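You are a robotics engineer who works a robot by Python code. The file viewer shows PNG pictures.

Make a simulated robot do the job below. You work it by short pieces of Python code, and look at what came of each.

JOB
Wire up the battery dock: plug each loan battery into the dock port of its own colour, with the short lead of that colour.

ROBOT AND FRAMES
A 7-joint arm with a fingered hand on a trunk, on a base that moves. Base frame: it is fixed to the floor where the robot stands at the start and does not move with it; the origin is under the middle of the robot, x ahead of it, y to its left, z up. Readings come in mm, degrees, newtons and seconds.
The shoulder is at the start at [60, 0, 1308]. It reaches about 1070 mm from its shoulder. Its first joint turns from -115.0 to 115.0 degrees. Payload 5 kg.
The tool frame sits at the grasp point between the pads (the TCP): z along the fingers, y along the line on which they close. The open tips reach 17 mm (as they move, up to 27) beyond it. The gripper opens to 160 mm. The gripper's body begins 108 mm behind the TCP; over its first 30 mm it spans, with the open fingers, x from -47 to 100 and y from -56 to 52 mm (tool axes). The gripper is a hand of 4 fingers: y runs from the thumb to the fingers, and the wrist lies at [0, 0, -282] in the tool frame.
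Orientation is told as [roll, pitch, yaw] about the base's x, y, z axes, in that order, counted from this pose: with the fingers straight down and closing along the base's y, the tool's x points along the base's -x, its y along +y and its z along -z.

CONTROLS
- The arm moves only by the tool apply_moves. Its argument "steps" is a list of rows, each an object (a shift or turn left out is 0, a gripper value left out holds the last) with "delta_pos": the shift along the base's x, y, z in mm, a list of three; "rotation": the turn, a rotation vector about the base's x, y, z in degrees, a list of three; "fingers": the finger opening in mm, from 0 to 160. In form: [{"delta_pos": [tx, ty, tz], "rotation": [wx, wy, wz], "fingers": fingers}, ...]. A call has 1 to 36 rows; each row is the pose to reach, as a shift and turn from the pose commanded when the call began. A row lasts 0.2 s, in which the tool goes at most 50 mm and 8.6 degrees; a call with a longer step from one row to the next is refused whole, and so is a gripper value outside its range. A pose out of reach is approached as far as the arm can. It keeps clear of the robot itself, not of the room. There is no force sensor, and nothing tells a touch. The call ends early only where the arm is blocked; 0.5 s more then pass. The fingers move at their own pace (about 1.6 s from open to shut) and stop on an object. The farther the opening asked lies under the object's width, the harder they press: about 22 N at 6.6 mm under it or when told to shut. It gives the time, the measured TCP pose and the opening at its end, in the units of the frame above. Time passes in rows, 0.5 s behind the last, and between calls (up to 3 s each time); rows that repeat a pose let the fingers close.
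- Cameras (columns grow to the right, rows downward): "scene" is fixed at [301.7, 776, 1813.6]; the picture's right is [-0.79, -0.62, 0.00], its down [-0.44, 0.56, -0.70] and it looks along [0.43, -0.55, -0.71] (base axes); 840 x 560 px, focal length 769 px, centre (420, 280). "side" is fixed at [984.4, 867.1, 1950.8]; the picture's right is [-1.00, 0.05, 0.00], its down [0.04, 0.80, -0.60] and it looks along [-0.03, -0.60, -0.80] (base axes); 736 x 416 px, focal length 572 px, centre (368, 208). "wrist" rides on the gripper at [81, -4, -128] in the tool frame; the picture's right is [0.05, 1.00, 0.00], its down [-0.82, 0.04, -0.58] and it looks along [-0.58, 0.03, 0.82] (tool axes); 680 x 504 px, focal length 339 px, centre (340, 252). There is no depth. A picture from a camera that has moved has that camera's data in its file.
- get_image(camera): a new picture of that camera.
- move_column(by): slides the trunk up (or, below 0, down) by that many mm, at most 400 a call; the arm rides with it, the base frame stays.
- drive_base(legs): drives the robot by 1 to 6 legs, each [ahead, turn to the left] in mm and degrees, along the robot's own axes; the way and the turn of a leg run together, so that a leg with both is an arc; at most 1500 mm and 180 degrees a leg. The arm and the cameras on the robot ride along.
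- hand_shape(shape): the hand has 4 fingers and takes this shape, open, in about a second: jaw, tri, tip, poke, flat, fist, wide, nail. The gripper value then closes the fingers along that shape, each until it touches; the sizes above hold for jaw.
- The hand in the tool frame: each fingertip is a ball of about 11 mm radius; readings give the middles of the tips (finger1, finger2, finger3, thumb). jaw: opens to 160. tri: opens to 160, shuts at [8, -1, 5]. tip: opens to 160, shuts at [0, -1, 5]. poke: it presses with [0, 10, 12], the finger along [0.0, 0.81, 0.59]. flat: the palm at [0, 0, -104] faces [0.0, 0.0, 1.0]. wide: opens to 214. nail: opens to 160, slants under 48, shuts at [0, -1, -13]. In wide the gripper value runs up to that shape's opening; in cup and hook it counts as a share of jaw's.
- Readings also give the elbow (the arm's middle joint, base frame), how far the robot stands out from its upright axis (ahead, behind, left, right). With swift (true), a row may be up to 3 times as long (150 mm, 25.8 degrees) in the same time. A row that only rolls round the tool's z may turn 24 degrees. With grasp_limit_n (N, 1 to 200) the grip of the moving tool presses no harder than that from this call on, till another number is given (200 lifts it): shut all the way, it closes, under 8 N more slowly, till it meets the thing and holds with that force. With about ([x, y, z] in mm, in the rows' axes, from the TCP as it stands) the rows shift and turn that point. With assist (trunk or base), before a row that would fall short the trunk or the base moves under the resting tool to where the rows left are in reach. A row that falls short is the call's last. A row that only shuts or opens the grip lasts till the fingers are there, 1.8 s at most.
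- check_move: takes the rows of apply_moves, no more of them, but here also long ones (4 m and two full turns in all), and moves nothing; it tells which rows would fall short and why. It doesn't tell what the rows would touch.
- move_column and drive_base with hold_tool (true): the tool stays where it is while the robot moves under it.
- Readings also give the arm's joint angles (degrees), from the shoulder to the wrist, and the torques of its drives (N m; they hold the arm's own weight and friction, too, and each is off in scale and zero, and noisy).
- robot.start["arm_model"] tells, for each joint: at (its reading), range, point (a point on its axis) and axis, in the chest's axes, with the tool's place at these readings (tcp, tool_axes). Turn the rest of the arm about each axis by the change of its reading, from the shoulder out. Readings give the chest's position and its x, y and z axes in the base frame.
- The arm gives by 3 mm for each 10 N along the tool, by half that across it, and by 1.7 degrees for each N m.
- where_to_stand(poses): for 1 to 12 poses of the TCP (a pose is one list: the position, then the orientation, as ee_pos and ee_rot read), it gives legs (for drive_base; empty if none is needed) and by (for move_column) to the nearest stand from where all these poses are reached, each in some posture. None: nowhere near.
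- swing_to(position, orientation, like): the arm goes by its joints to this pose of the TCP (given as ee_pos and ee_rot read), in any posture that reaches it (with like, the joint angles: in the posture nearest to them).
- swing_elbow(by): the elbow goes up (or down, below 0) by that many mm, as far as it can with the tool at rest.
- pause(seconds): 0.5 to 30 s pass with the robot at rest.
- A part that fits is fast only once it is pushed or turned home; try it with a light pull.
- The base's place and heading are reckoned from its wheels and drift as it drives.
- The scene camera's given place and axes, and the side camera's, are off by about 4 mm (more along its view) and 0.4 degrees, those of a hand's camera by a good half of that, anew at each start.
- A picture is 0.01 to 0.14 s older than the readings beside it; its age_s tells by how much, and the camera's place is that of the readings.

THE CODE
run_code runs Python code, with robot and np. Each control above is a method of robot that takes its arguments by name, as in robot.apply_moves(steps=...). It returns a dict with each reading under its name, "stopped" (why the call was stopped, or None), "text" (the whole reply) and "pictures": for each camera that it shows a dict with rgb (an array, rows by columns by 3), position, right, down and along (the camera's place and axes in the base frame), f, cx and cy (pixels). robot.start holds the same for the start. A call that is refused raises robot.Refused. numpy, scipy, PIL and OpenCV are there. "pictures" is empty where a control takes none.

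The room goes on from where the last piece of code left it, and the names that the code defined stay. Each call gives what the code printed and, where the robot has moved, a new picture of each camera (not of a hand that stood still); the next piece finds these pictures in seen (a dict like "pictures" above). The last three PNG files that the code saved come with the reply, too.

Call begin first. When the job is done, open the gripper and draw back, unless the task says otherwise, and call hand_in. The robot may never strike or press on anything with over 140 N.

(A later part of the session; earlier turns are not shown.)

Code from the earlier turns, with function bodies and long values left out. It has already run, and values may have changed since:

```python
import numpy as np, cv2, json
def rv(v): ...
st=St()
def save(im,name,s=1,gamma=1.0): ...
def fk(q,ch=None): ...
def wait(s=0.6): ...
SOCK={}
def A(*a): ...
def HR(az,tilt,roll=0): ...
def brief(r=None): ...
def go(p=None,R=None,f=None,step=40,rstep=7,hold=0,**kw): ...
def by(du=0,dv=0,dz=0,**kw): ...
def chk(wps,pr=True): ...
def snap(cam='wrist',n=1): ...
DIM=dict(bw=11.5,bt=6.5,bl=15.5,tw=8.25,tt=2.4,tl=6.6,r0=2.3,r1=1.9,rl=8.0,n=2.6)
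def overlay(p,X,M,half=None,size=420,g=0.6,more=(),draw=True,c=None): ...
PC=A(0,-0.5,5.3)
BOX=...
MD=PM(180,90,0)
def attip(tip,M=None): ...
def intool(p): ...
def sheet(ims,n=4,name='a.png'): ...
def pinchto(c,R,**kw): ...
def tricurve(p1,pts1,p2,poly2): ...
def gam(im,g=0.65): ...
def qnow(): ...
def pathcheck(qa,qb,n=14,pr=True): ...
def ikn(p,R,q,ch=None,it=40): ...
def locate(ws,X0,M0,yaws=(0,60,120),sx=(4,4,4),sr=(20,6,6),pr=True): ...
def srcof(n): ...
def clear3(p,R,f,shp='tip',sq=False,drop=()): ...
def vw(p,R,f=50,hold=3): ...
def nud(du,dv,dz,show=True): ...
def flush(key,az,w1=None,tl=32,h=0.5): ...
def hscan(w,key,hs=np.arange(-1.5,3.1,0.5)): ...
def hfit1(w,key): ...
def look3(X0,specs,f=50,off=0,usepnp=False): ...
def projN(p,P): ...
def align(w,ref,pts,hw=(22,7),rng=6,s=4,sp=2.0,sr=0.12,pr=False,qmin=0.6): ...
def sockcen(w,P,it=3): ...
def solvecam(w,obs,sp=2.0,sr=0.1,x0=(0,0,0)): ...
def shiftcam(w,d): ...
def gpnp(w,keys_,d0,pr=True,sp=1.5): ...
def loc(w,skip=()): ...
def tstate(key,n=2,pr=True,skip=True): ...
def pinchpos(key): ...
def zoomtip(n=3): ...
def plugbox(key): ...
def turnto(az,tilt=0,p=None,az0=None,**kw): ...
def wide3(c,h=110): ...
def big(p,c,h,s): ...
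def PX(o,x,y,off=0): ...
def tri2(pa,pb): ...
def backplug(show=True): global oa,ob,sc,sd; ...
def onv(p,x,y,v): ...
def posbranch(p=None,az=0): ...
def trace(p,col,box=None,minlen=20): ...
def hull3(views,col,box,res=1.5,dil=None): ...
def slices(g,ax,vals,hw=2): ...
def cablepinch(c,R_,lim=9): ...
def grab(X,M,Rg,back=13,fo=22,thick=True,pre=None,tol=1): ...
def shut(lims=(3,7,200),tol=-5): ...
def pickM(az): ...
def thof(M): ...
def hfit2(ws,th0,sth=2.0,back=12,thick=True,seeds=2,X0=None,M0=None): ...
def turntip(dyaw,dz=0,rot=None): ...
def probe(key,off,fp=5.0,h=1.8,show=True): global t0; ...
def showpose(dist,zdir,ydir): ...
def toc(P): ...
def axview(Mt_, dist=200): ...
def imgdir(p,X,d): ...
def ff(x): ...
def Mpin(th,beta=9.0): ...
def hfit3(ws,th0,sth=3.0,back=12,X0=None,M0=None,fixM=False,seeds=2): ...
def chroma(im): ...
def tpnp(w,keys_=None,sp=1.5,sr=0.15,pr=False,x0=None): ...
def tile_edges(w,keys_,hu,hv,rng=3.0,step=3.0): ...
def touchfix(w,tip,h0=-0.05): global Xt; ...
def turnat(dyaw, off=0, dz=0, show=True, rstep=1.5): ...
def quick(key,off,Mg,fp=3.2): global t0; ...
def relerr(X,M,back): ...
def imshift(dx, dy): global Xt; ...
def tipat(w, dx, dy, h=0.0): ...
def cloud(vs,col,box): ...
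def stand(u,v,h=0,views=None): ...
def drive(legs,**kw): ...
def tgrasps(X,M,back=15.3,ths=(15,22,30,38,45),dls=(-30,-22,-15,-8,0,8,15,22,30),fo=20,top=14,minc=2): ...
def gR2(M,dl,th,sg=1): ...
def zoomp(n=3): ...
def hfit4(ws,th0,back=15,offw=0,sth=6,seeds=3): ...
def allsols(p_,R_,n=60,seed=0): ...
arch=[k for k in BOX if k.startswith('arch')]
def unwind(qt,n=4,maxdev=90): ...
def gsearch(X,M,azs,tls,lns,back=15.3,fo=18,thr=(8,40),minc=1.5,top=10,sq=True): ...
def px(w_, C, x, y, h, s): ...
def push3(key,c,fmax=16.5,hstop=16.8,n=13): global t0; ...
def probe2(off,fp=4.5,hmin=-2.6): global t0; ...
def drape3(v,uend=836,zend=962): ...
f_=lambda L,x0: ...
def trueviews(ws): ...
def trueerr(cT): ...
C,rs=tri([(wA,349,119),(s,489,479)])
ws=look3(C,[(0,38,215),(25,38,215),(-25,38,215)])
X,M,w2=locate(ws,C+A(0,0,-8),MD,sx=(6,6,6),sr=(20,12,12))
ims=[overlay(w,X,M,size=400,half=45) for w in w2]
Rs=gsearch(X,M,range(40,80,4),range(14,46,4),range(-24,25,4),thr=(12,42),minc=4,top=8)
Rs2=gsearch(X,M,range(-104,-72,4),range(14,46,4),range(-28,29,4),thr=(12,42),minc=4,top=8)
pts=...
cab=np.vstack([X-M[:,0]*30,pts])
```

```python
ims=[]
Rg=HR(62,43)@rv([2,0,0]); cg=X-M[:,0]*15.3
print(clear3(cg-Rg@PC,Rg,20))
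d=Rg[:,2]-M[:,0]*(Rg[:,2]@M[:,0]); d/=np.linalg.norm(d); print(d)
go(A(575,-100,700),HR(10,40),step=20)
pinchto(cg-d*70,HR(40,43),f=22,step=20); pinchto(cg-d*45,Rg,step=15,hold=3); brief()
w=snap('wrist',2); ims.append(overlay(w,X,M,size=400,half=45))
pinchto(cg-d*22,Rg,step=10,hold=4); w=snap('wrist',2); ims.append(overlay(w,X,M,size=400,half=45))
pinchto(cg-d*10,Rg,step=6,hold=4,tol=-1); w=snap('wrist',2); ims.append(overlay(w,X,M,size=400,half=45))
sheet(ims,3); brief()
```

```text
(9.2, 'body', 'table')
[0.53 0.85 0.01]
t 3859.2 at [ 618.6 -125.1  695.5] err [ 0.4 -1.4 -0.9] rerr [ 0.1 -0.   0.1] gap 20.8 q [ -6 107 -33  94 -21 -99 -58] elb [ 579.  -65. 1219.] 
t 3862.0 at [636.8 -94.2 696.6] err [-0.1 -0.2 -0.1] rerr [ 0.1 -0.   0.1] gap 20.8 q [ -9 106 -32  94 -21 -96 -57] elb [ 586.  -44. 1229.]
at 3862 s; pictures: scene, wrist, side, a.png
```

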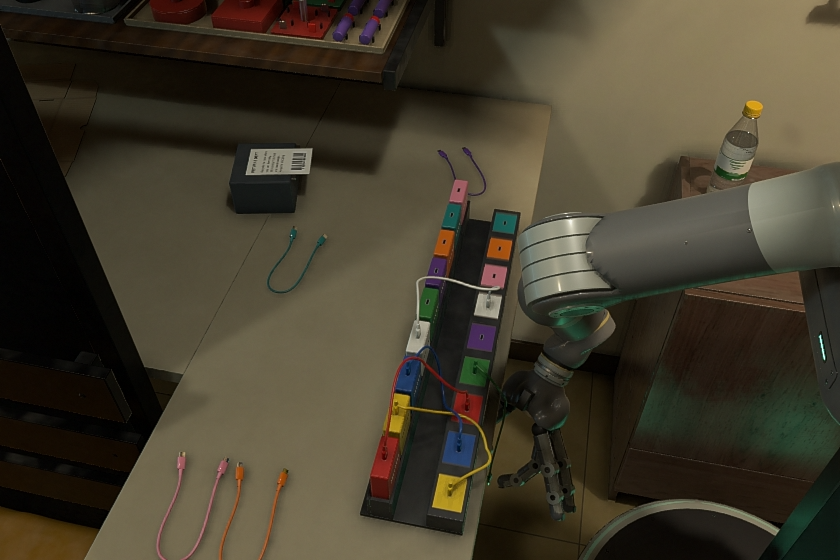

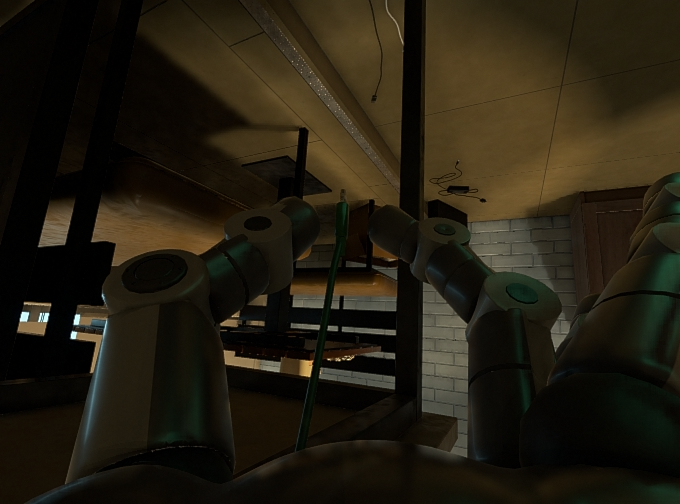

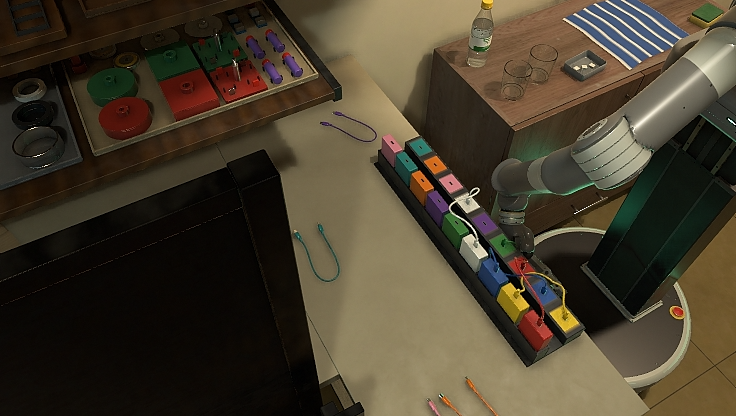

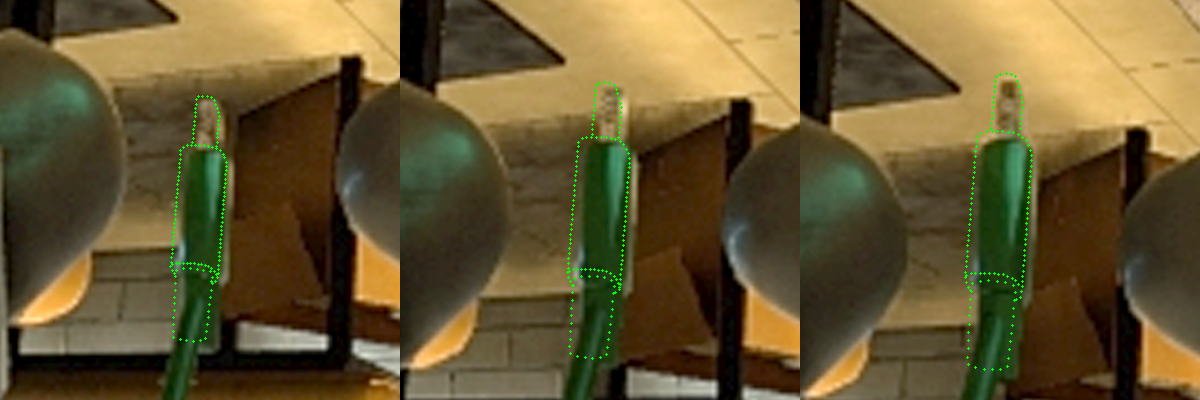

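```python
ims=[]
pinchto(cg,Rg,step=5,hold=4,tol=-1); e,w,Xn=relerr(X,M,15.0); ims.append(overlay(w,X,M,size=400,half=45))
if np.linalg.norm(e)>0.6:
    by(*e,hold=3,tol=-2); e,w,Xn=relerr(X,M,15.0); ims.append(overlay(w,Xn,M,size=400,half=45))
sheet(ims,3); brief()
```

```text
rel err [0.4 0.  0.5]
rel err [ 0.2  0.9 -1.1]
t 3864.2 at [643.2 -85.6 697.4] err [ 0.5 -0.1  0.1] rerr [ 0.1 -0.   0.1] gap 20.8 q [-10 105 -31  94 -21 -95 -57] elb [ 585.  -38. 1231.]
at 3864 s; pictures: scene, wrist, side, a.png
```

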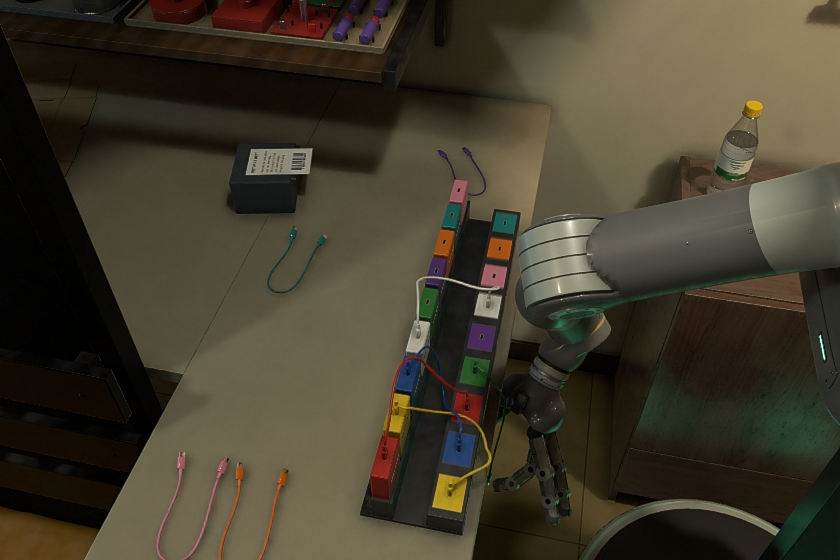

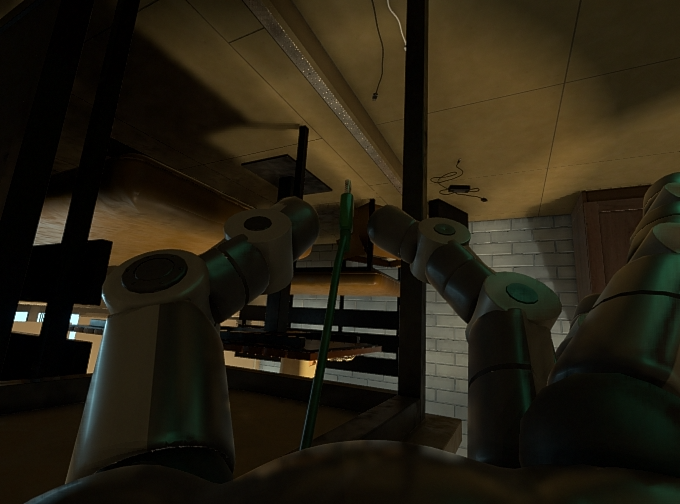

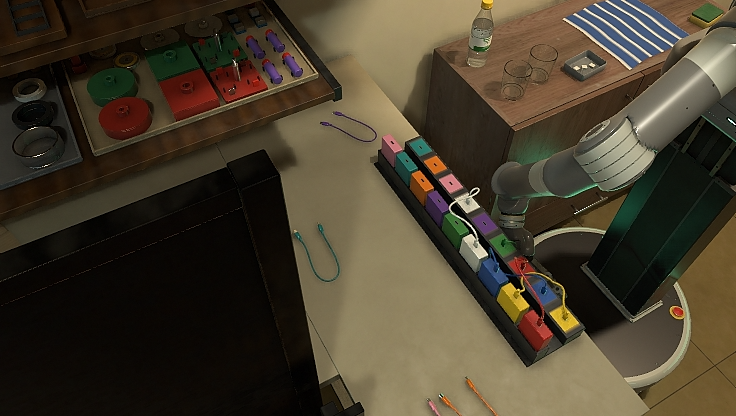

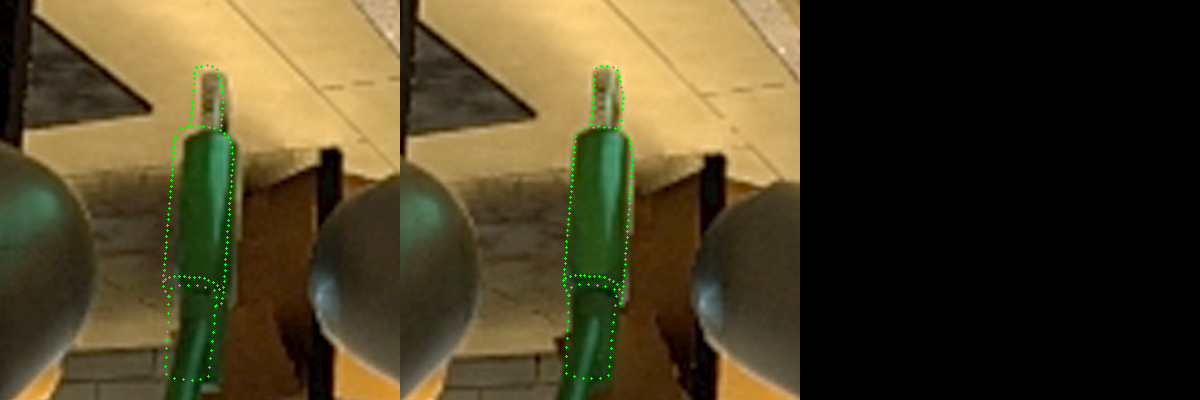

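```python
ims=[]
by(0,0.5,-0.9,hold=3,tol=-2); e,w,Xn=relerr(X,M,15.0); ims.append(overlay(w,Xn,M,size=400,half=45))
if np.linalg.norm(e)<1.3:
    shut(); w=snap('wrist',3); Xt,Mt=hfit4([w],43); ims.append(overlay(intool(w),Xt,Mt,size=400,half=40))
sheet(ims,3); brief()
```

```text
rel err [-0.8 -1.9  0.8]
t 3865.1 at [643.3 -85.5 696.8] err [ 0.7 -0.5  0.4] rerr [ 0.1 -0.   0.1] gap 20.8 q [-10 105 -31  94 -21 -94 -57] elb [ 587.  -37. 1232.]
at 3865 s; pictures: scene, wrist, side, a.png
```

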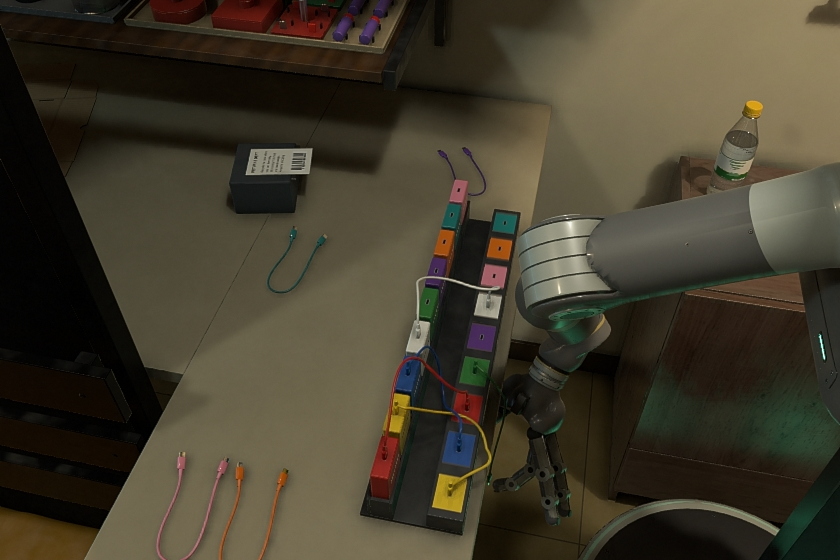

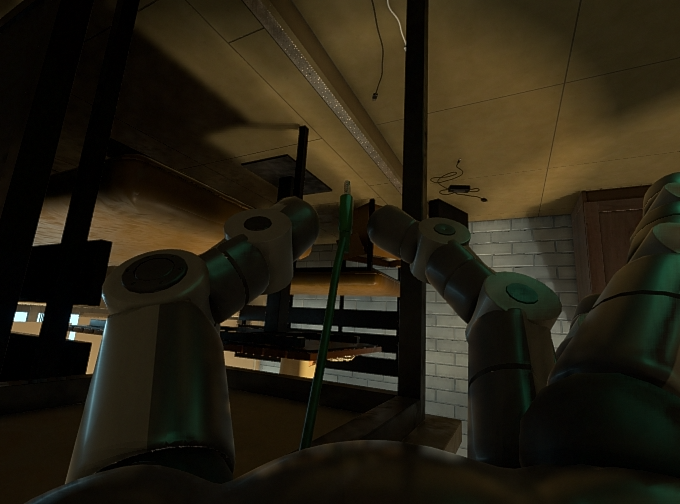

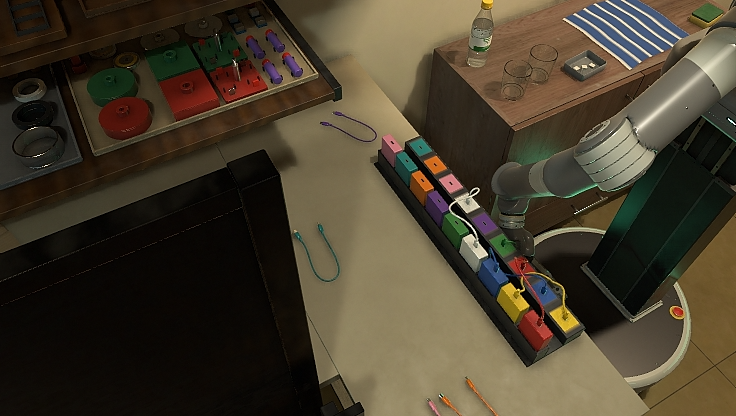

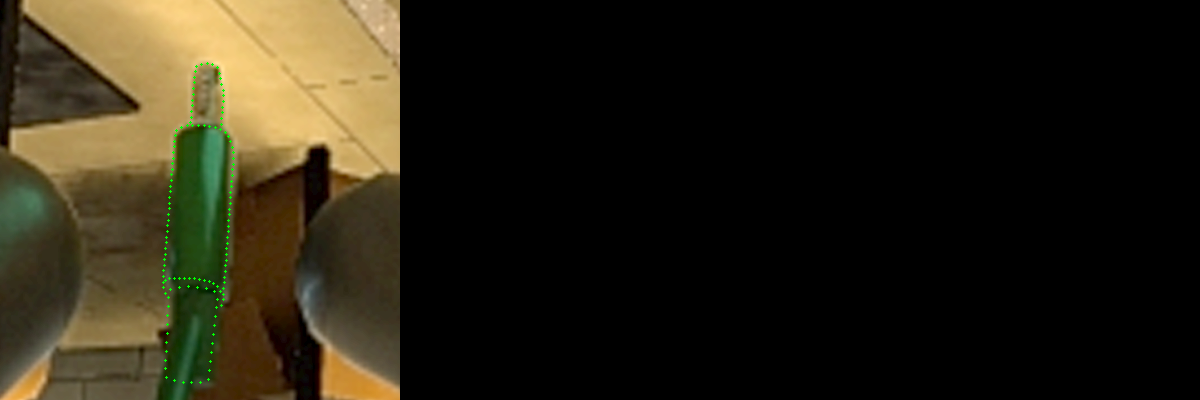

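```python
ims=[]
shut(); w=snap('wrist',3); Xt,Mt=hfit4([w],43); ims.append(overlay(intool(w),Xt,Mt,size=400,half=40))
wait(2); w=snap('wrist',3); ims.append(overlay(intool(w),Xt,Mt,size=400,half=40))
sheet(ims,3); brief()
```

```text
gap 1.2 gap 1.1 gap 1.8 
  0.484 th 38.5 side -4.3 roll -5.7 pinch in plug [-14.5  -2.5   0.1] tip [11.5 -1.7 23.2]
  0.484 th 38.4 side -4.2 roll -6.0 pinch in plug [-14.5  -2.7   0. ] tip [11.4 -1.8 23.3]
  0.483 th 38.1 side -4.4 roll -5.5 pinch in plug [-14.2  -2.2  -0. ] tip [11.5 -1.8 22.8]
t 3871.1 at [643.3 -85.5 696.8] err [ 0.7 -0.5  0.4] rerr [ 0.1 -0.   0.1] gap 1.8 q [-10 105 -31  94 -21 -94 -57] elb [ 587.  -37. 1232.]
at 3871 s; pictures: scene, wrist, side, a.png
```

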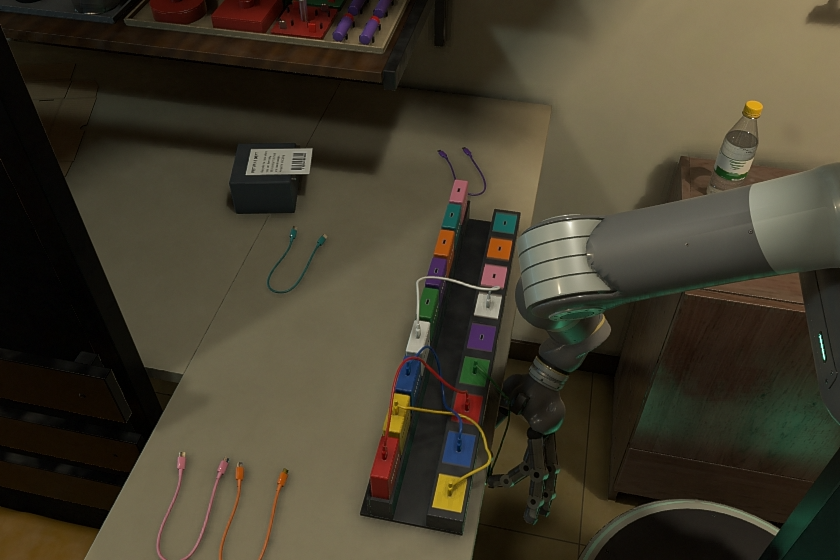

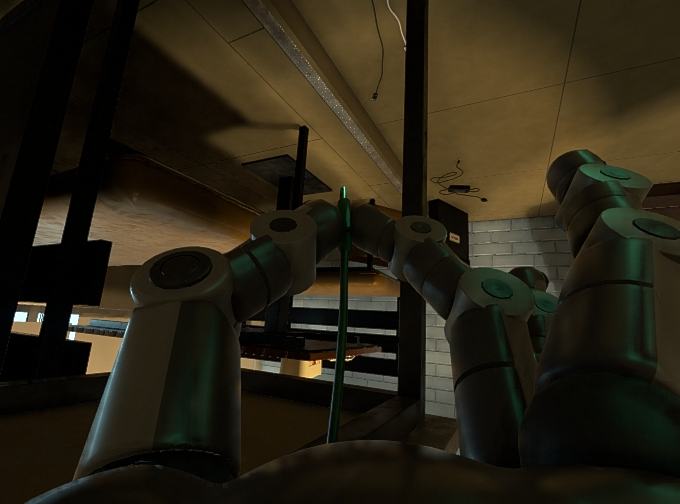

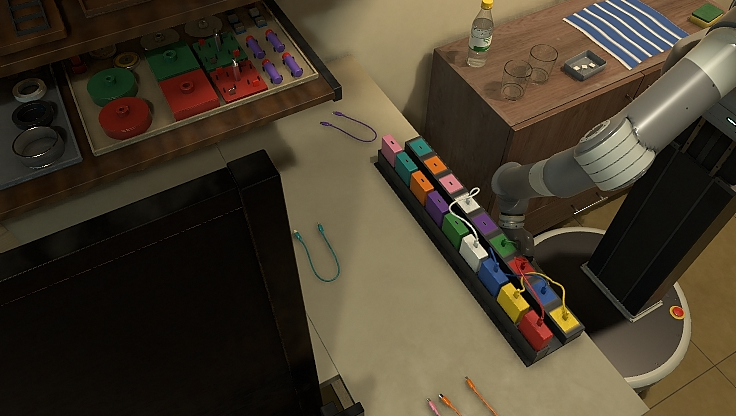

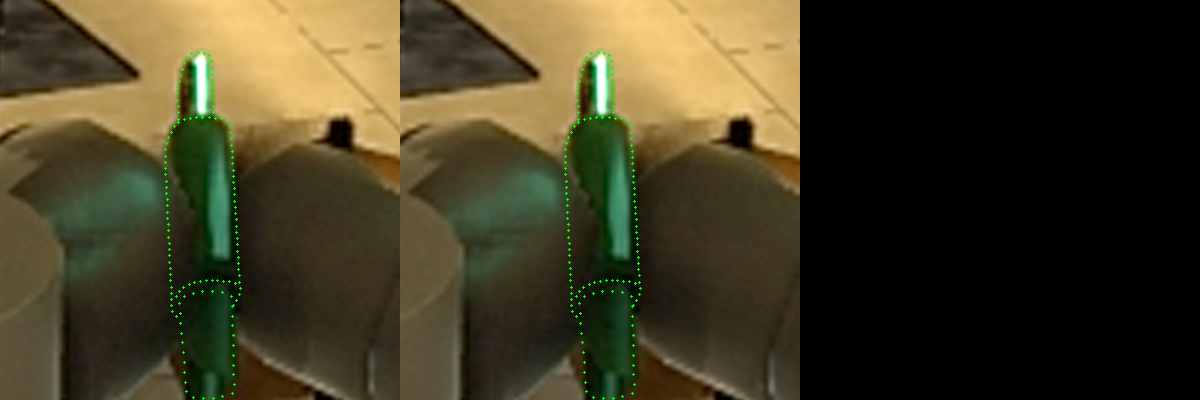

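```python
v=-95
go(A(605,-95,720),HR(50,42),step=12); go(A(590,v,770),HR(20,36),step=15); go(A(585,v,850),HR(0,30),step=20); brief()
w=snap('wrist',2); ims=[overlay(intool(w),Xt,Mt,size=330,half=35)]
go(A(585,v,910),HR(3,25),step=20); go(A(590,v,970),HR(8,14),step=20); go(A(610,v,1030),HR(8,8),step=20); go(A(630,v,1070),HR(0,3),step=20,hold=2); brief()
w=snap('wrist',2); ims.append(overlay(intool(w),Xt,Mt,size=330,half=35)); sheet(ims,3)
```

```text
t 3875.2 at [585.1 -94.8 850.3] err [0.1 0.2 0.3] rerr [-0.  -0.   0.1] gap 1.8 q [-14  72 -12 138  14 -71 -53] elb [ 594.    5. 1446.] 
t 3880.5 at [ 630.   -94.6 1070.9] err [-0.   0.4  0.9] rerr [ 0.1  0.1 -0.1] gap 1.2 q [ 30  29  31 131 -44  28 -66] elb [ 423. -170. 1689.]
at 3881 s; pictures: scene, wrist, side, a.png
```

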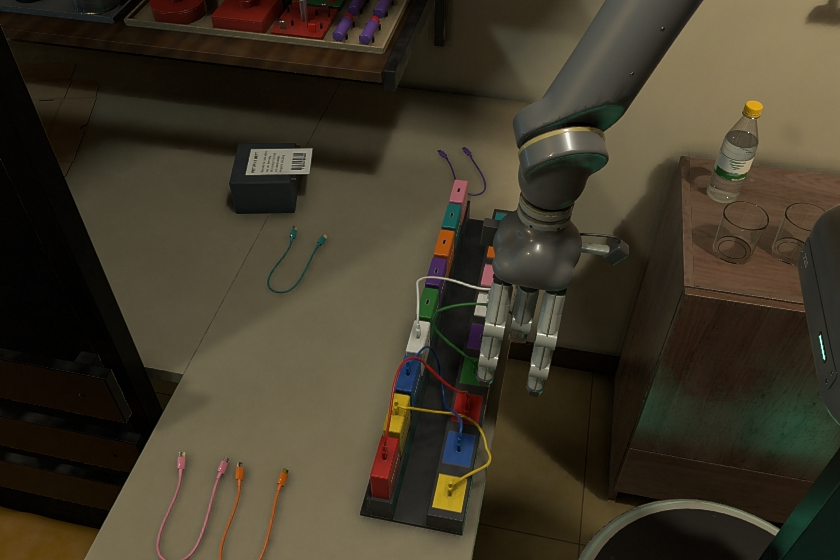

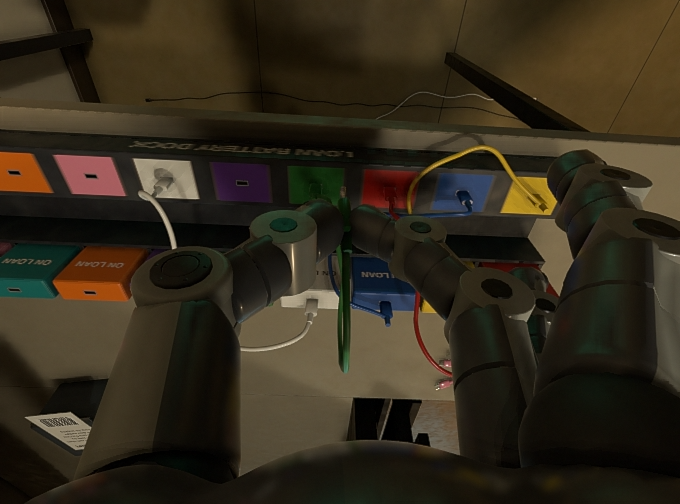

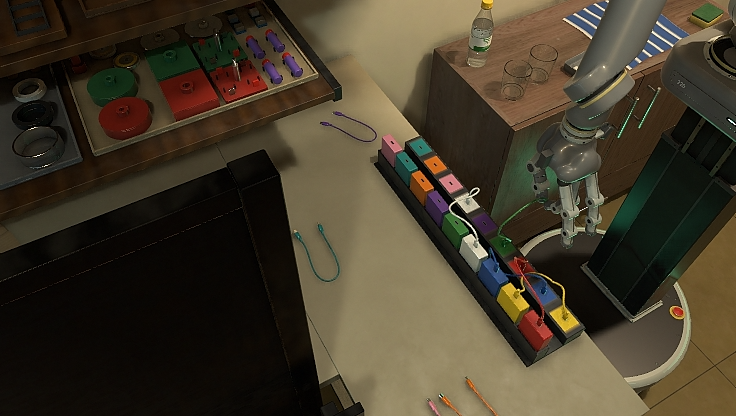

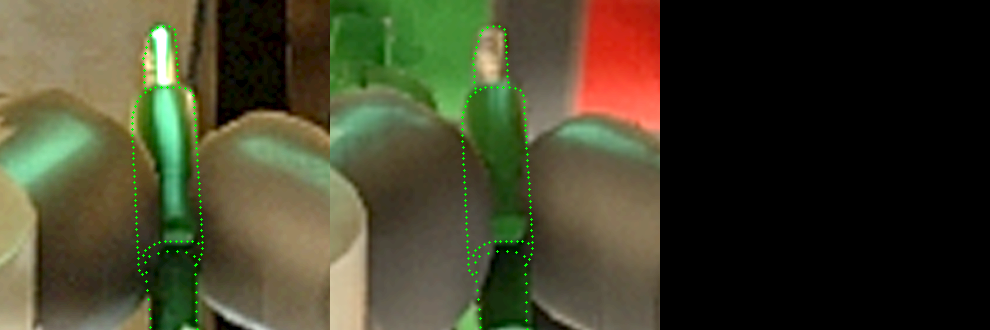

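```python
ims=[]; ws=[]
go(A(650,-130,1075),HR(-35,15),step=15,hold=2); w=snap('wrist',3); ws.append(w); print(st.r['finger_gap'])
wait(4); w=snap('wrist',3); ws.append(w); print(st.r['finger_gap'])
go(A(680,-160,1080),HR(-70,30),step=15,hold=2); w=snap('wrist',3); ws.append(w); print(st.r['finger_gap'])
for w in ws: 
    Xa,Ma=hfit4([w],39,back=14.5,offw=-2.5); ims.append(overlay(intool(w),Xt,Mt,size=400,half=35))
sheet(ims,3); brief()
```

```text
1.2
1.2
1.2
  0.476 th 37.4 side -5.9 roll -5.4 pinch in plug [-14.6  -2.1   0.2] tip [11.5 -2.2 23.2]
  0.475 th 36.1 side -5.8 roll -5.9 pinch in plug [-14.6  -1.9   0.1] tip [11.2 -2.2 23.3]
  0.474 th 37.6 side -5.9 roll -6.4 pinch in plug [-14.5  -2.1   0.2] tip [11.5 -2.2 23.2]
  0.471 th 38.0 side -5.9 roll -6.2 pinch in plug [-14.5  -2.2   0.2] tip [11.6 -2.2 23. ]
  0.471 th 38.0 side -5.9 roll -6.1 pinch in plug [-14.4  -2.    0.2] tip [11.7 -2.2 22.9]
  0.471 th 38.1 side -5.9 roll -6.3 pinch in plug [-14.5  -2.2   0.2] tip [11.6 -2.2 23. ]
  0.464 th 36.2 side -5.6 roll -5.8 pinch in plug [-15.3  -3.    0.3] tip [10.8 -2.1 24.5]
  0.463 th 36.7 side -5.5 roll -5.9 pinch in plug [-15.1  -3.    0.3] tip [10.9 -2.1 24.3]
  0.462 th 37.1 side -5.7 roll -5.7 pinch in plug [-14.4  -2.    0.1] tip [11.4 -2.1 23.1]
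t 3888.3 at [ 680.4 -160.3 1079.8] err [ 0.4 -0.3 -0.2] rerr [ 0.2  0.1 -0.3] gap 1.2 q [-31  34 -26 128 -52  25  27] elb [ 444.   32. 1665.]
at 3889 s; pictures: scene, wrist, side, a.png
```

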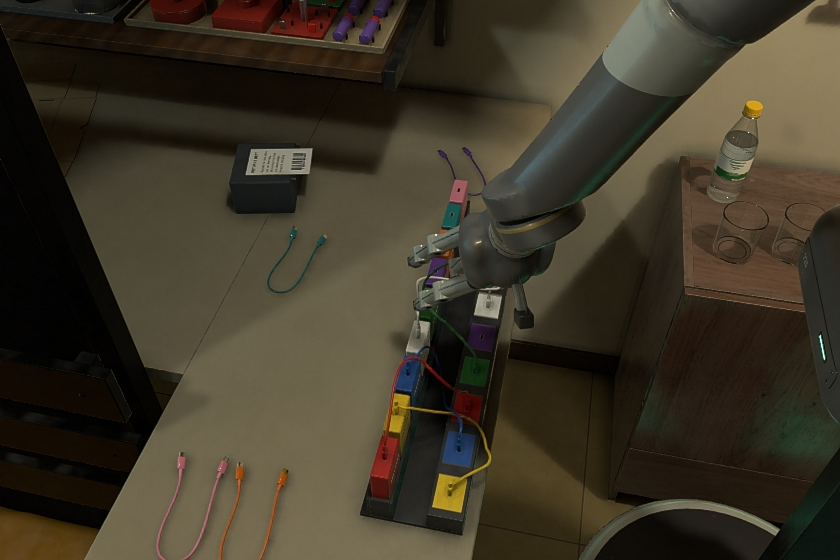

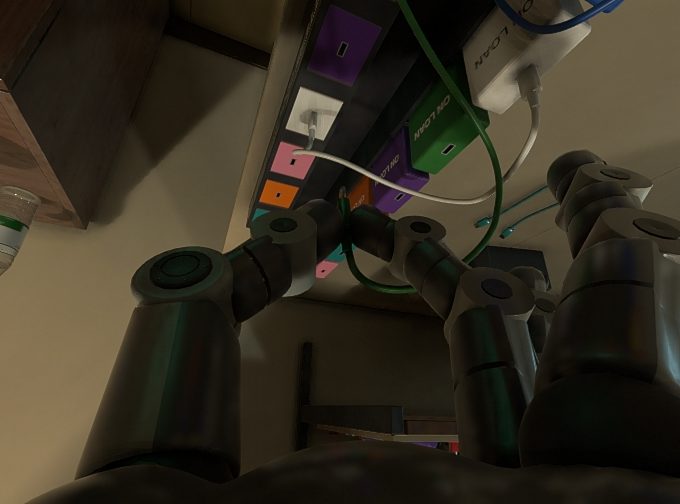

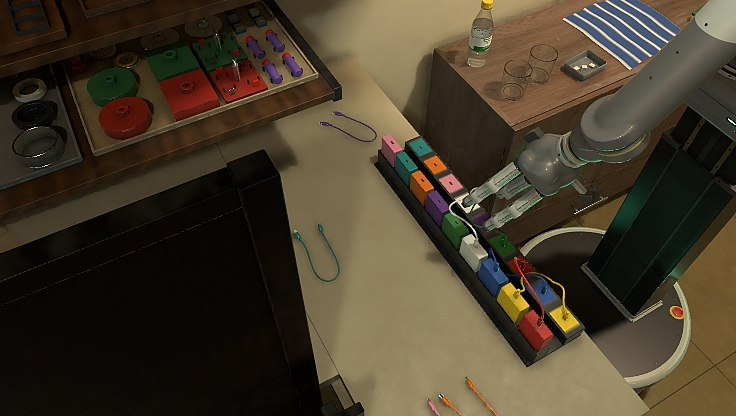

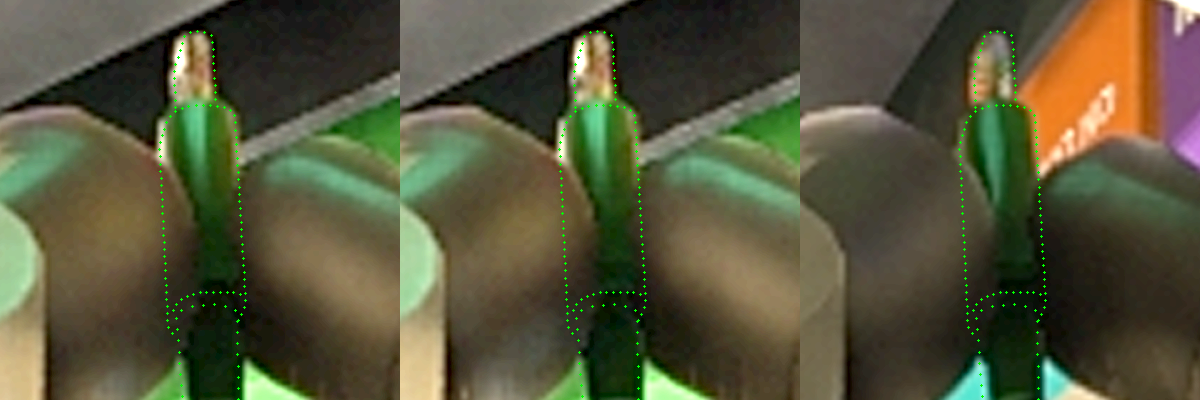

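```python
Xt,Mt=hfit4(ws,38,back=14.5,offw=-2.5)
am=robot.start['arm_model']; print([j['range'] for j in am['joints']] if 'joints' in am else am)
key='Bgreen'; sk=SOCK[key]
MB=pickM(90)
for ln in (0,3,-3):
    for h in (0,-4.5):
        p_,R_=attip(sk+A(0,0,h),rv([0,ln,0])@MB); sv={k:BOX.pop(k) for k in arch}; c1=clear3(p_,R_,0,sq=True); BOX.update(sv)
        print(ln,h,c1,clear3(p_,R_,0,sq=True))
p_,R_=attip(sk,MB)
print(allsols(p_,R_) if False else '')
print(chk([(A(650,-150,1080),HR(0,15)),(A(660,-170,1075),HR(50,28)),(A(690,-181,1060),R_),(p_,R_)]))
print(ikn(p_,R_,[70,60,50,90,-60,60,-170]),ikn(p_,R_,[20,50,0,100,30,58,100]))
print(srcof('posbranch'))
```

```text
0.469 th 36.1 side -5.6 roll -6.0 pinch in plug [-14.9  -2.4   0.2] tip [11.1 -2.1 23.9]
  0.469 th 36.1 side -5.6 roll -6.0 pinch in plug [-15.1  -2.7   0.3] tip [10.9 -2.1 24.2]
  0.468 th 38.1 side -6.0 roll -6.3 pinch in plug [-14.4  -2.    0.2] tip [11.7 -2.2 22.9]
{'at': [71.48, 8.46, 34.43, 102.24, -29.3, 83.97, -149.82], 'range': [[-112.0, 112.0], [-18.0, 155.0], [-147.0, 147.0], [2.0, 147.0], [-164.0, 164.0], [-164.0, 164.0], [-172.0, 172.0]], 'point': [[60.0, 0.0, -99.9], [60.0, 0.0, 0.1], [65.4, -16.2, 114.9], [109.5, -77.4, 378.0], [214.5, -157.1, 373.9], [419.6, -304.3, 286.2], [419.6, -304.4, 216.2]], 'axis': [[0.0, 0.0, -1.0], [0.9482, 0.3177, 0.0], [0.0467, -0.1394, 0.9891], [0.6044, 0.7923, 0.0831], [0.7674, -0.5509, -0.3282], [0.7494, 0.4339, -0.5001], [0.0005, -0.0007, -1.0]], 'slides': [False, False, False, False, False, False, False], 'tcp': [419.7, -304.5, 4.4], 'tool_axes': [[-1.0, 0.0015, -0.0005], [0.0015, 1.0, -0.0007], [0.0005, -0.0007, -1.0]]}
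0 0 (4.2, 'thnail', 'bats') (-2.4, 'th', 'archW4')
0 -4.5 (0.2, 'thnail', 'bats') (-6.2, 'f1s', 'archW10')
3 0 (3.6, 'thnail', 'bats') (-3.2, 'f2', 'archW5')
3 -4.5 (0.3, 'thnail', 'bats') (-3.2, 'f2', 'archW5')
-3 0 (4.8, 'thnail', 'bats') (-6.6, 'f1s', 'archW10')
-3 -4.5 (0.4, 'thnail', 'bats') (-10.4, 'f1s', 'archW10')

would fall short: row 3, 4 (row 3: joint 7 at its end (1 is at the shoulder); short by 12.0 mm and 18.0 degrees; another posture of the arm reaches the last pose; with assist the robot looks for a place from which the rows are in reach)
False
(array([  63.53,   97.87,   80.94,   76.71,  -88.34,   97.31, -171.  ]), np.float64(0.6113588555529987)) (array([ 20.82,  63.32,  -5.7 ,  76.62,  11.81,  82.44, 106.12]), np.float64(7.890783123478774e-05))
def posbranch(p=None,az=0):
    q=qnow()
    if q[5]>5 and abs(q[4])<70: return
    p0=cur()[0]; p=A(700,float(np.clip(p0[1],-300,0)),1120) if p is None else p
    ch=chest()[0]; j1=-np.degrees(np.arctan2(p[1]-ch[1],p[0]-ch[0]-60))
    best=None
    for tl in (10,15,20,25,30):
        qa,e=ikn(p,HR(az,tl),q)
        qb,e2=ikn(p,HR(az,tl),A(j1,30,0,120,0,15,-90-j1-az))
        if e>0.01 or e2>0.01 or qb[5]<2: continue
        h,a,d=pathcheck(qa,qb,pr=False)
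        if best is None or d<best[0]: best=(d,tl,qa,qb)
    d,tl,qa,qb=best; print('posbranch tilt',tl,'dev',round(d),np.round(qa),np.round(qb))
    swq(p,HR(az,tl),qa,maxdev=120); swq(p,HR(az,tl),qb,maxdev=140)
at 3889 s; pictures: scene, wrist, side
```

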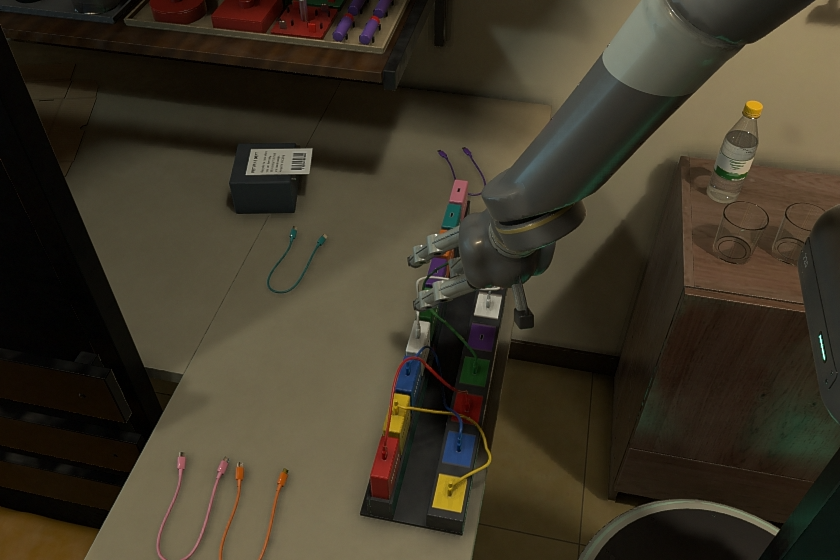

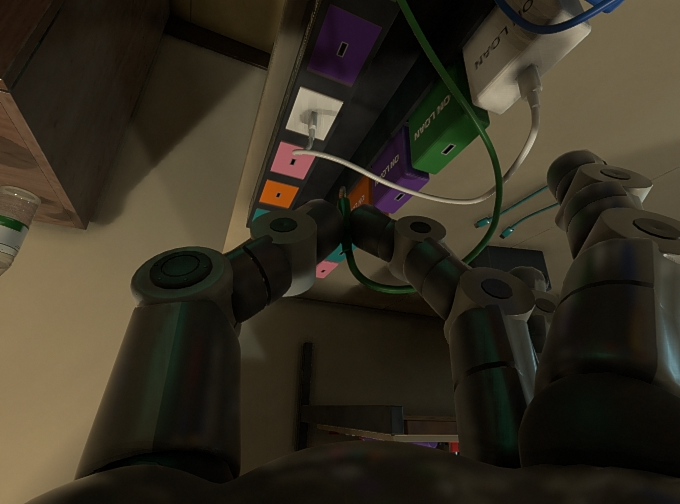

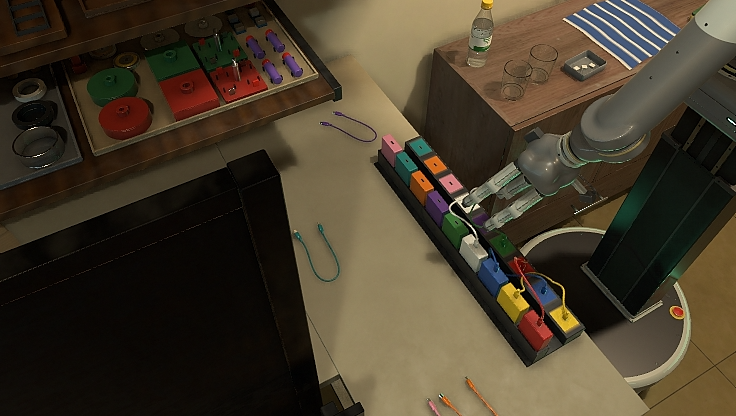

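```python
print(srcof('ikn')); print(srcof('allsols')); print(srcof('pathcheck')); print(srcof('unwind'))
for like in ([30,65,20,80,-140,-75,-90],[45,70,40,80,-120,-75,-100],[55,80,55,80,-110,-80,-110],[20,63,-5,77,-160,-82,-74]):
    q,e=ikn(p_,R_,like); print(np.round(q),round(e,3))
```

```text
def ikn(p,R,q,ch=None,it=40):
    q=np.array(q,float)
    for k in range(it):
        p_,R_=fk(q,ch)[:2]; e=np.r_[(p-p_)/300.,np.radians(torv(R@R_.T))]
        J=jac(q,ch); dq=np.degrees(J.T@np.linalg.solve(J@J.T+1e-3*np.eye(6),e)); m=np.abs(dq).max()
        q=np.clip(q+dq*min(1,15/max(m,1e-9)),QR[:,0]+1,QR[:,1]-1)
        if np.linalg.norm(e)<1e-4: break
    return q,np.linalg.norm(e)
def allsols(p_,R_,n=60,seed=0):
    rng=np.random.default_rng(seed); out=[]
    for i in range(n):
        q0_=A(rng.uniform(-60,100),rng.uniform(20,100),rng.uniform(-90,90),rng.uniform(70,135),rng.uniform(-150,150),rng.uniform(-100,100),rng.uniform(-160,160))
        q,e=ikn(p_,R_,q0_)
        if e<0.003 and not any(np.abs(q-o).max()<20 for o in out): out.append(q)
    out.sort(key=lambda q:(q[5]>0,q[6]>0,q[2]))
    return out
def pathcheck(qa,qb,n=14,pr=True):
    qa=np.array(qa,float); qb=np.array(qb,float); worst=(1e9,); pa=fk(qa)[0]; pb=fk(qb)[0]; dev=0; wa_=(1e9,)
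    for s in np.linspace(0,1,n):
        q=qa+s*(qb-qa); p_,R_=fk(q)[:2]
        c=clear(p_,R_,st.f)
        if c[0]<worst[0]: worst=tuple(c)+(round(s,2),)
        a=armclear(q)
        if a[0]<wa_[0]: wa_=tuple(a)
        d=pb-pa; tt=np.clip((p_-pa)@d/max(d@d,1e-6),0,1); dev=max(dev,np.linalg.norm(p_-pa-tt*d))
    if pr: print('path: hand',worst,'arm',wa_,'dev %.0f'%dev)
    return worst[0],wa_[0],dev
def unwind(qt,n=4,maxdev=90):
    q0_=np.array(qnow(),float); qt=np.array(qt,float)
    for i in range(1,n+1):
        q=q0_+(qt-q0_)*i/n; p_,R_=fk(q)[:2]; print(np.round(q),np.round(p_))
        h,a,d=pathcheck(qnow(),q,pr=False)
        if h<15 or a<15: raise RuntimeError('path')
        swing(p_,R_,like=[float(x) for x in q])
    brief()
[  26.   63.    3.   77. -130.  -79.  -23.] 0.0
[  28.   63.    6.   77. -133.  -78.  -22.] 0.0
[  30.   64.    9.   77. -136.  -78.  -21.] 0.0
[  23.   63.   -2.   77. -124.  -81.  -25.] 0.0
at 3889 s; pictures: none, as the robot has not moved
```

```python
pa=A(650,-140,1075); pb=A(670,-175,1070)
qa,e=ikn(pa,HR(0,10),[30,29,31,131,-44,28,-66]); qb,e2=ikn(pb,R_,[26,45,3,105,-130,-65,-23]); print(np.round(qa),e,np.round(qb),e2)
for s_ in np.linspace(0,1,9):
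    q=qa+(qb-qa)*s_; p1,R1=fk(q)[:2]; print(np.round(p1),np.round(R1[:,2],2),round(np.degrees(np.arctan2(-R1[0,1],R1[1,1]))),round(np.linalg.norm(p1-A(688,-115,940))))
pathcheck(qa,qb)
qa2,e=ikn(pa,HR(0,22),[30,45,31,131,-44,-10,-66]); print(np.round(qa2),e)
for s_ in np.linspace(0,1,9):
    q=qa2+(qb-qa2)*s_; p1,R1=fk(q)[:2]; print(np.round(p1),np.round(R1[:,2],2),round(np.degrees(np.arctan2(-R1[0,1],R1[1,1]))),round(np.linalg.norm(p1-A(688,-115,940))))
```

```text
[ 34.  27.  28. 133. -46.  19. -66.] 2.0530682135669363e-07 [  31.   46.    4.  102. -132.  -72.  -32.] 5.294591883385003e-05
[ 650. -140. 1075.] [ 0.17 -0.   -0.98] 0 142
[ 720. -153. 1083.] [ 0.35  0.03 -0.94] 9 151
[ 774. -153. 1095.] [ 0.48  0.11 -0.87] 19 181
[ 808. -145. 1105.] [ 0.54  0.23 -0.81] 30 206
[ 819. -133. 1110.] [ 0.53  0.36 -0.76] 43 216
[ 809. -124. 1107.] [ 0.45  0.48 -0.75] 56 206
[ 777. -124. 1096.] [ 0.3   0.57 -0.76] 69 180
[ 729. -140. 1082.] [ 0.1   0.61 -0.79] 83 150
[ 670. -175. 1070.] [-0.14  0.58 -0.8 ] 96 144
path: hand (35.7, 'thnail', 'archW2', np.float64(0.85)) arm (167.9, 18, 'shelf') dev 160
[ 12.  23.   1. 142. -24.  -9. -71.] 1.8940048726476428e-05
[ 650. -140. 1075.] [ 0.37 -0.   -0.93] 0 142
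[ 710. -138. 1087.] [ 0.49  0.07 -0.87] 11 150
[ 755. -127. 1099.] [ 0.56  0.18 -0.81] 22 173
[ 782. -113. 1108.] [ 0.57  0.31 -0.76] 34 192
[ 789. -101. 1111.] [ 0.51  0.44 -0.73] 47 200
[ 779.  -96. 1108.] [ 0.41  0.55 -0.73] 59 192
[ 753. -105. 1098.] [ 0.25  0.62 -0.74] 72 171
[ 715. -130. 1084.] [ 0.06  0.63 -0.77] 85 148
[ 670. -175. 1070.] [-0.14  0.58 -0.8 ] 96 144
at 3889 s; pictures: none, as the robot has not moved
```

```python
def flippath(qa,qb,n=8,pr=True):
    pa_,pb_=fk(qa)[0],fk(qb)[0]; out=[]; qp=np.array(qa,float)
    for s_ in np.linspace(0,1,n+1)[1:]:
        q=qa+(qb-qa)*s_; R1=fk(q)[1]; p1=pa_+(pb_-pa_)*s_; q1,e=ikn(p1,R1,q); h,a,d=pathcheck(qp,q1,pr=False)
        if pr: print(np.round(q1),round(e,3),np.round(R1[:,2],2),'clear',round(h),round(a),'dev',round(d))
        out.append((p1,R1,q1)); qp=q1
    return out
fp_=flippath(qa2,qb)
```

```text
[ 11.  25.  -5. 146. -32. -26. -71.] 0.0 [ 0.49  0.07 -0.87] clear 92 328 dev 1
[ 18.  28.  -6. 146. -41. -39. -73.] 0.0 [ 0.56  0.18 -0.81] clear 89 317 dev 1
[ 26.  32.  -4. 142. -55. -46. -75.] 0.0 [ 0.57  0.31 -0.76] clear 88 304 dev 2
[ 32.  35.  -3. 136. -72. -50. -71.] 0.0 [ 0.51  0.44 -0.73] clear 86 293 dev 3
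[ 35.  38.  -2. 128. -90. -54. -64.] 0.0 [ 0.41  0.55 -0.73] clear 84 283 dev 3
[  35.   40.   -1.  120. -106.  -58.  -54.] 0.0 [ 0.25  0.62 -0.74] clear 83 268 dev 3
[  33.   43.    1.  111. -120.  -65.  -43.] 0.0 [ 0.06  0.63 -0.77] clear 80 214 dev 2
[  31.   46.    4.  102. -132.  -72.  -32.] 0.0 [-0.14  0.58 -0.8 ] clear 74 168 dev 1
at 3889 s; pictures: none, as the robot has not moved
```

```python
ims=[]
go(A(672,-140,1080),HR(-30,20),step=15); go(A(672,-135,1080),HR(0,28),step=15,hold=1); brief()
w=snap('wrist',2); ims.append(overlay(intool(w),Xt,Mt,size=400,half=35))
qb,e2=ikn(A(680,-175,1075),R_,[31,46,4,102,-132,-72,-32])
fp_=flippath(np.array(qnow(),float),qb); sheet(ims,3)
```

```text
t 3891.9 at [ 671.3 -135.6 1081.4] err [-0.7 -0.6  1.4] rerr [0.  0.  0.1] gap 1.2 q [-34  34 -47 143 -46 -35 -24] elb [ 435.   30. 1672.] 
[-24.  33. -43. 140. -60. -42. -26.] 0.0 [ 0.44  0.13 -0.89] clear 87 323 dev 2
[-13.  34. -39. 135. -73. -49. -27.] 0.0 [ 0.38  0.27 -0.89] clear 84 314 dev 2
[ -4.  36. -33. 129. -85. -55. -28.] 0.0 [ 0.31  0.38 -0.87] clear 82 304 dev 2
[  5.  38. -27. 122. -95. -61. -28.] 0.0 [ 0.22  0.48 -0.85] clear 80 273 dev 1
[  13.   40.  -19.  115. -104.  -66.  -29.] 0.0 [ 0.12  0.55 -0.83] clear 77 236 dev 1
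[  20.   42.  -12.  109. -113.  -70.  -29.] 0.0 [ 0.02  0.59 -0.81] clear 75 204 dev 1
[  25.   45.   -4.  104. -122.  -72.  -30.] 0.0 [-0.06  0.6  -0.8 ] clear 73 178 dev 1
[  30.   46.    4.  100. -132.  -74.  -30.] 0.0 [-0.14  0.58 -0.8 ] clear 71 160 dev 1
at 3892 s; pictures: scene, wrist, side, a.png
```

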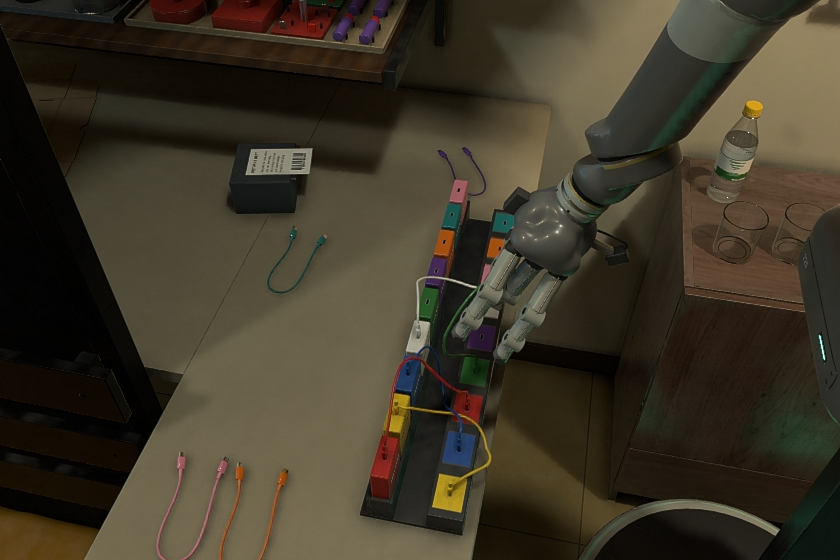

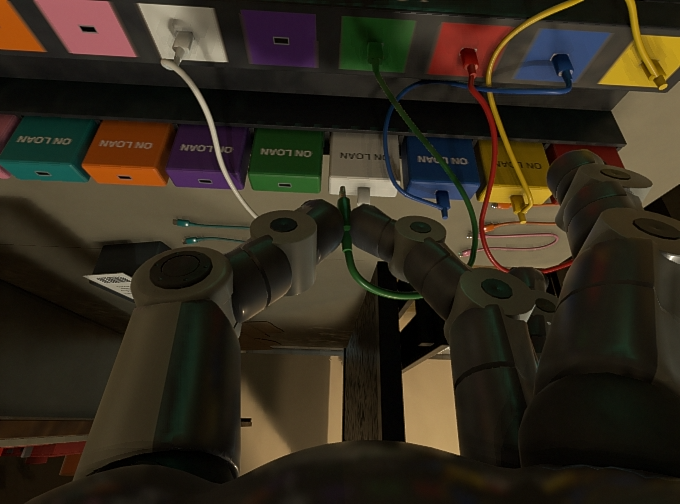

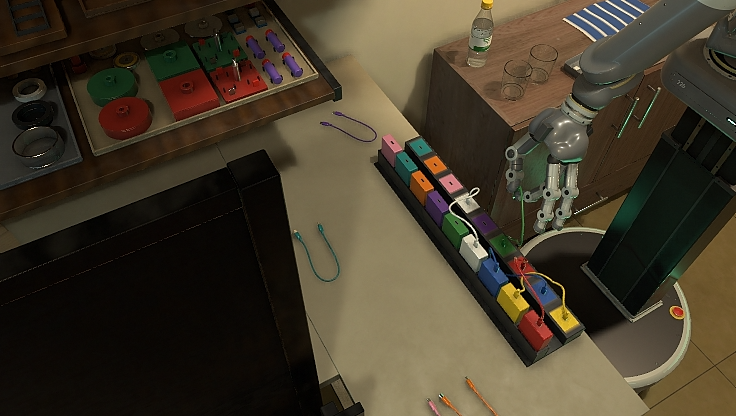

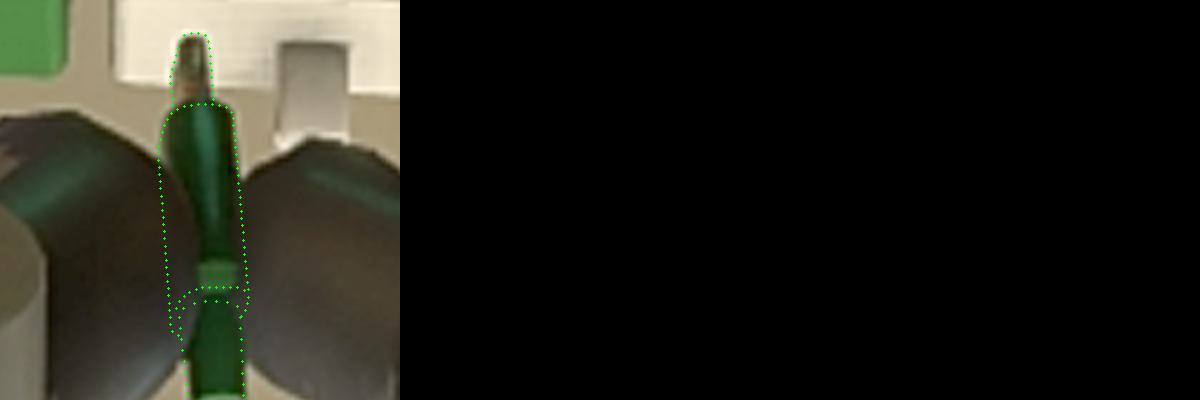

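```python
ims=[]
w=snap('wrist',4); wh=w
for th0,bk in ((24,14),(30,14),(36,14)):
    Xa,Ma=hfit4([w],th0,back=bk,offw=-3.5); ims.append(overlay(intool(w),Xa,Ma,size=440,half=35))
sheet(ims,3)
print(srcof('fitplug')); print(DIM)
```

```text
0.516 th 27.0 side -4.7 roll -4.1 pinch in plug [-16.4  -2.    0.1] tip [ 8.9 -1.9 26.6]
  0.514 th 29.7 side -5.1 roll -4.9 pinch in plug [-15.8  -2.1   0.2] tip [ 9.5 -2.  25.7]
  0.403 th 22.3 side -5.6 roll -4.5 pinch in plug [-13.   -3.9   0.8] tip [ 4.  -1.4 24.8]
  0.518 th 30.7 side -5.3 roll -5.2 pinch in plug [-16.1  -2.8   0.3] tip [ 9.5 -2.  26. ]
  0.518 th 30.7 side -5.4 roll -5.3 pinch in plug [-16.1  -2.7   0.3] tip [ 9.5 -2.  26. ]
  0.518 th 30.1 side -5.2 roll -5.1 pinch in plug [-15.9  -2.3   0.2] tip [ 9.5 -2.  25.7]
  0.516 th 36.1 side -5.5 roll -5.5 pinch in plug [-15.6  -3.3   0.4] tip [10.7 -2.1 25. ]
  0.516 th 36.1 side -5.5 roll -5.5 pinch in plug [-15.6  -3.5   0.4] tip [10.6 -2.  25.1]
  0.515 th 30.7 side -5.3 roll -5.4 pinch in plug [-16.   -2.6   0.3] tip [ 9.5 -2.  25.9]
Traceback (most recent call last):
  File "code533", line 6, in <module>
    print(srcof('fitplug')); print(DIM)
          ~~~~~^^^^^^^^^^^
  File "code187", line 2, in srcof
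    f=globals()[n]; fn=f.__code__.co_filename; L=linecache.cache[fn][2]; i=f.__code__.co_firstlineno-1
                                                 ~~~~~~~~~~~~~~~^^^^
KeyError: '<string>'
at 3892 s; pictures: a.png
```

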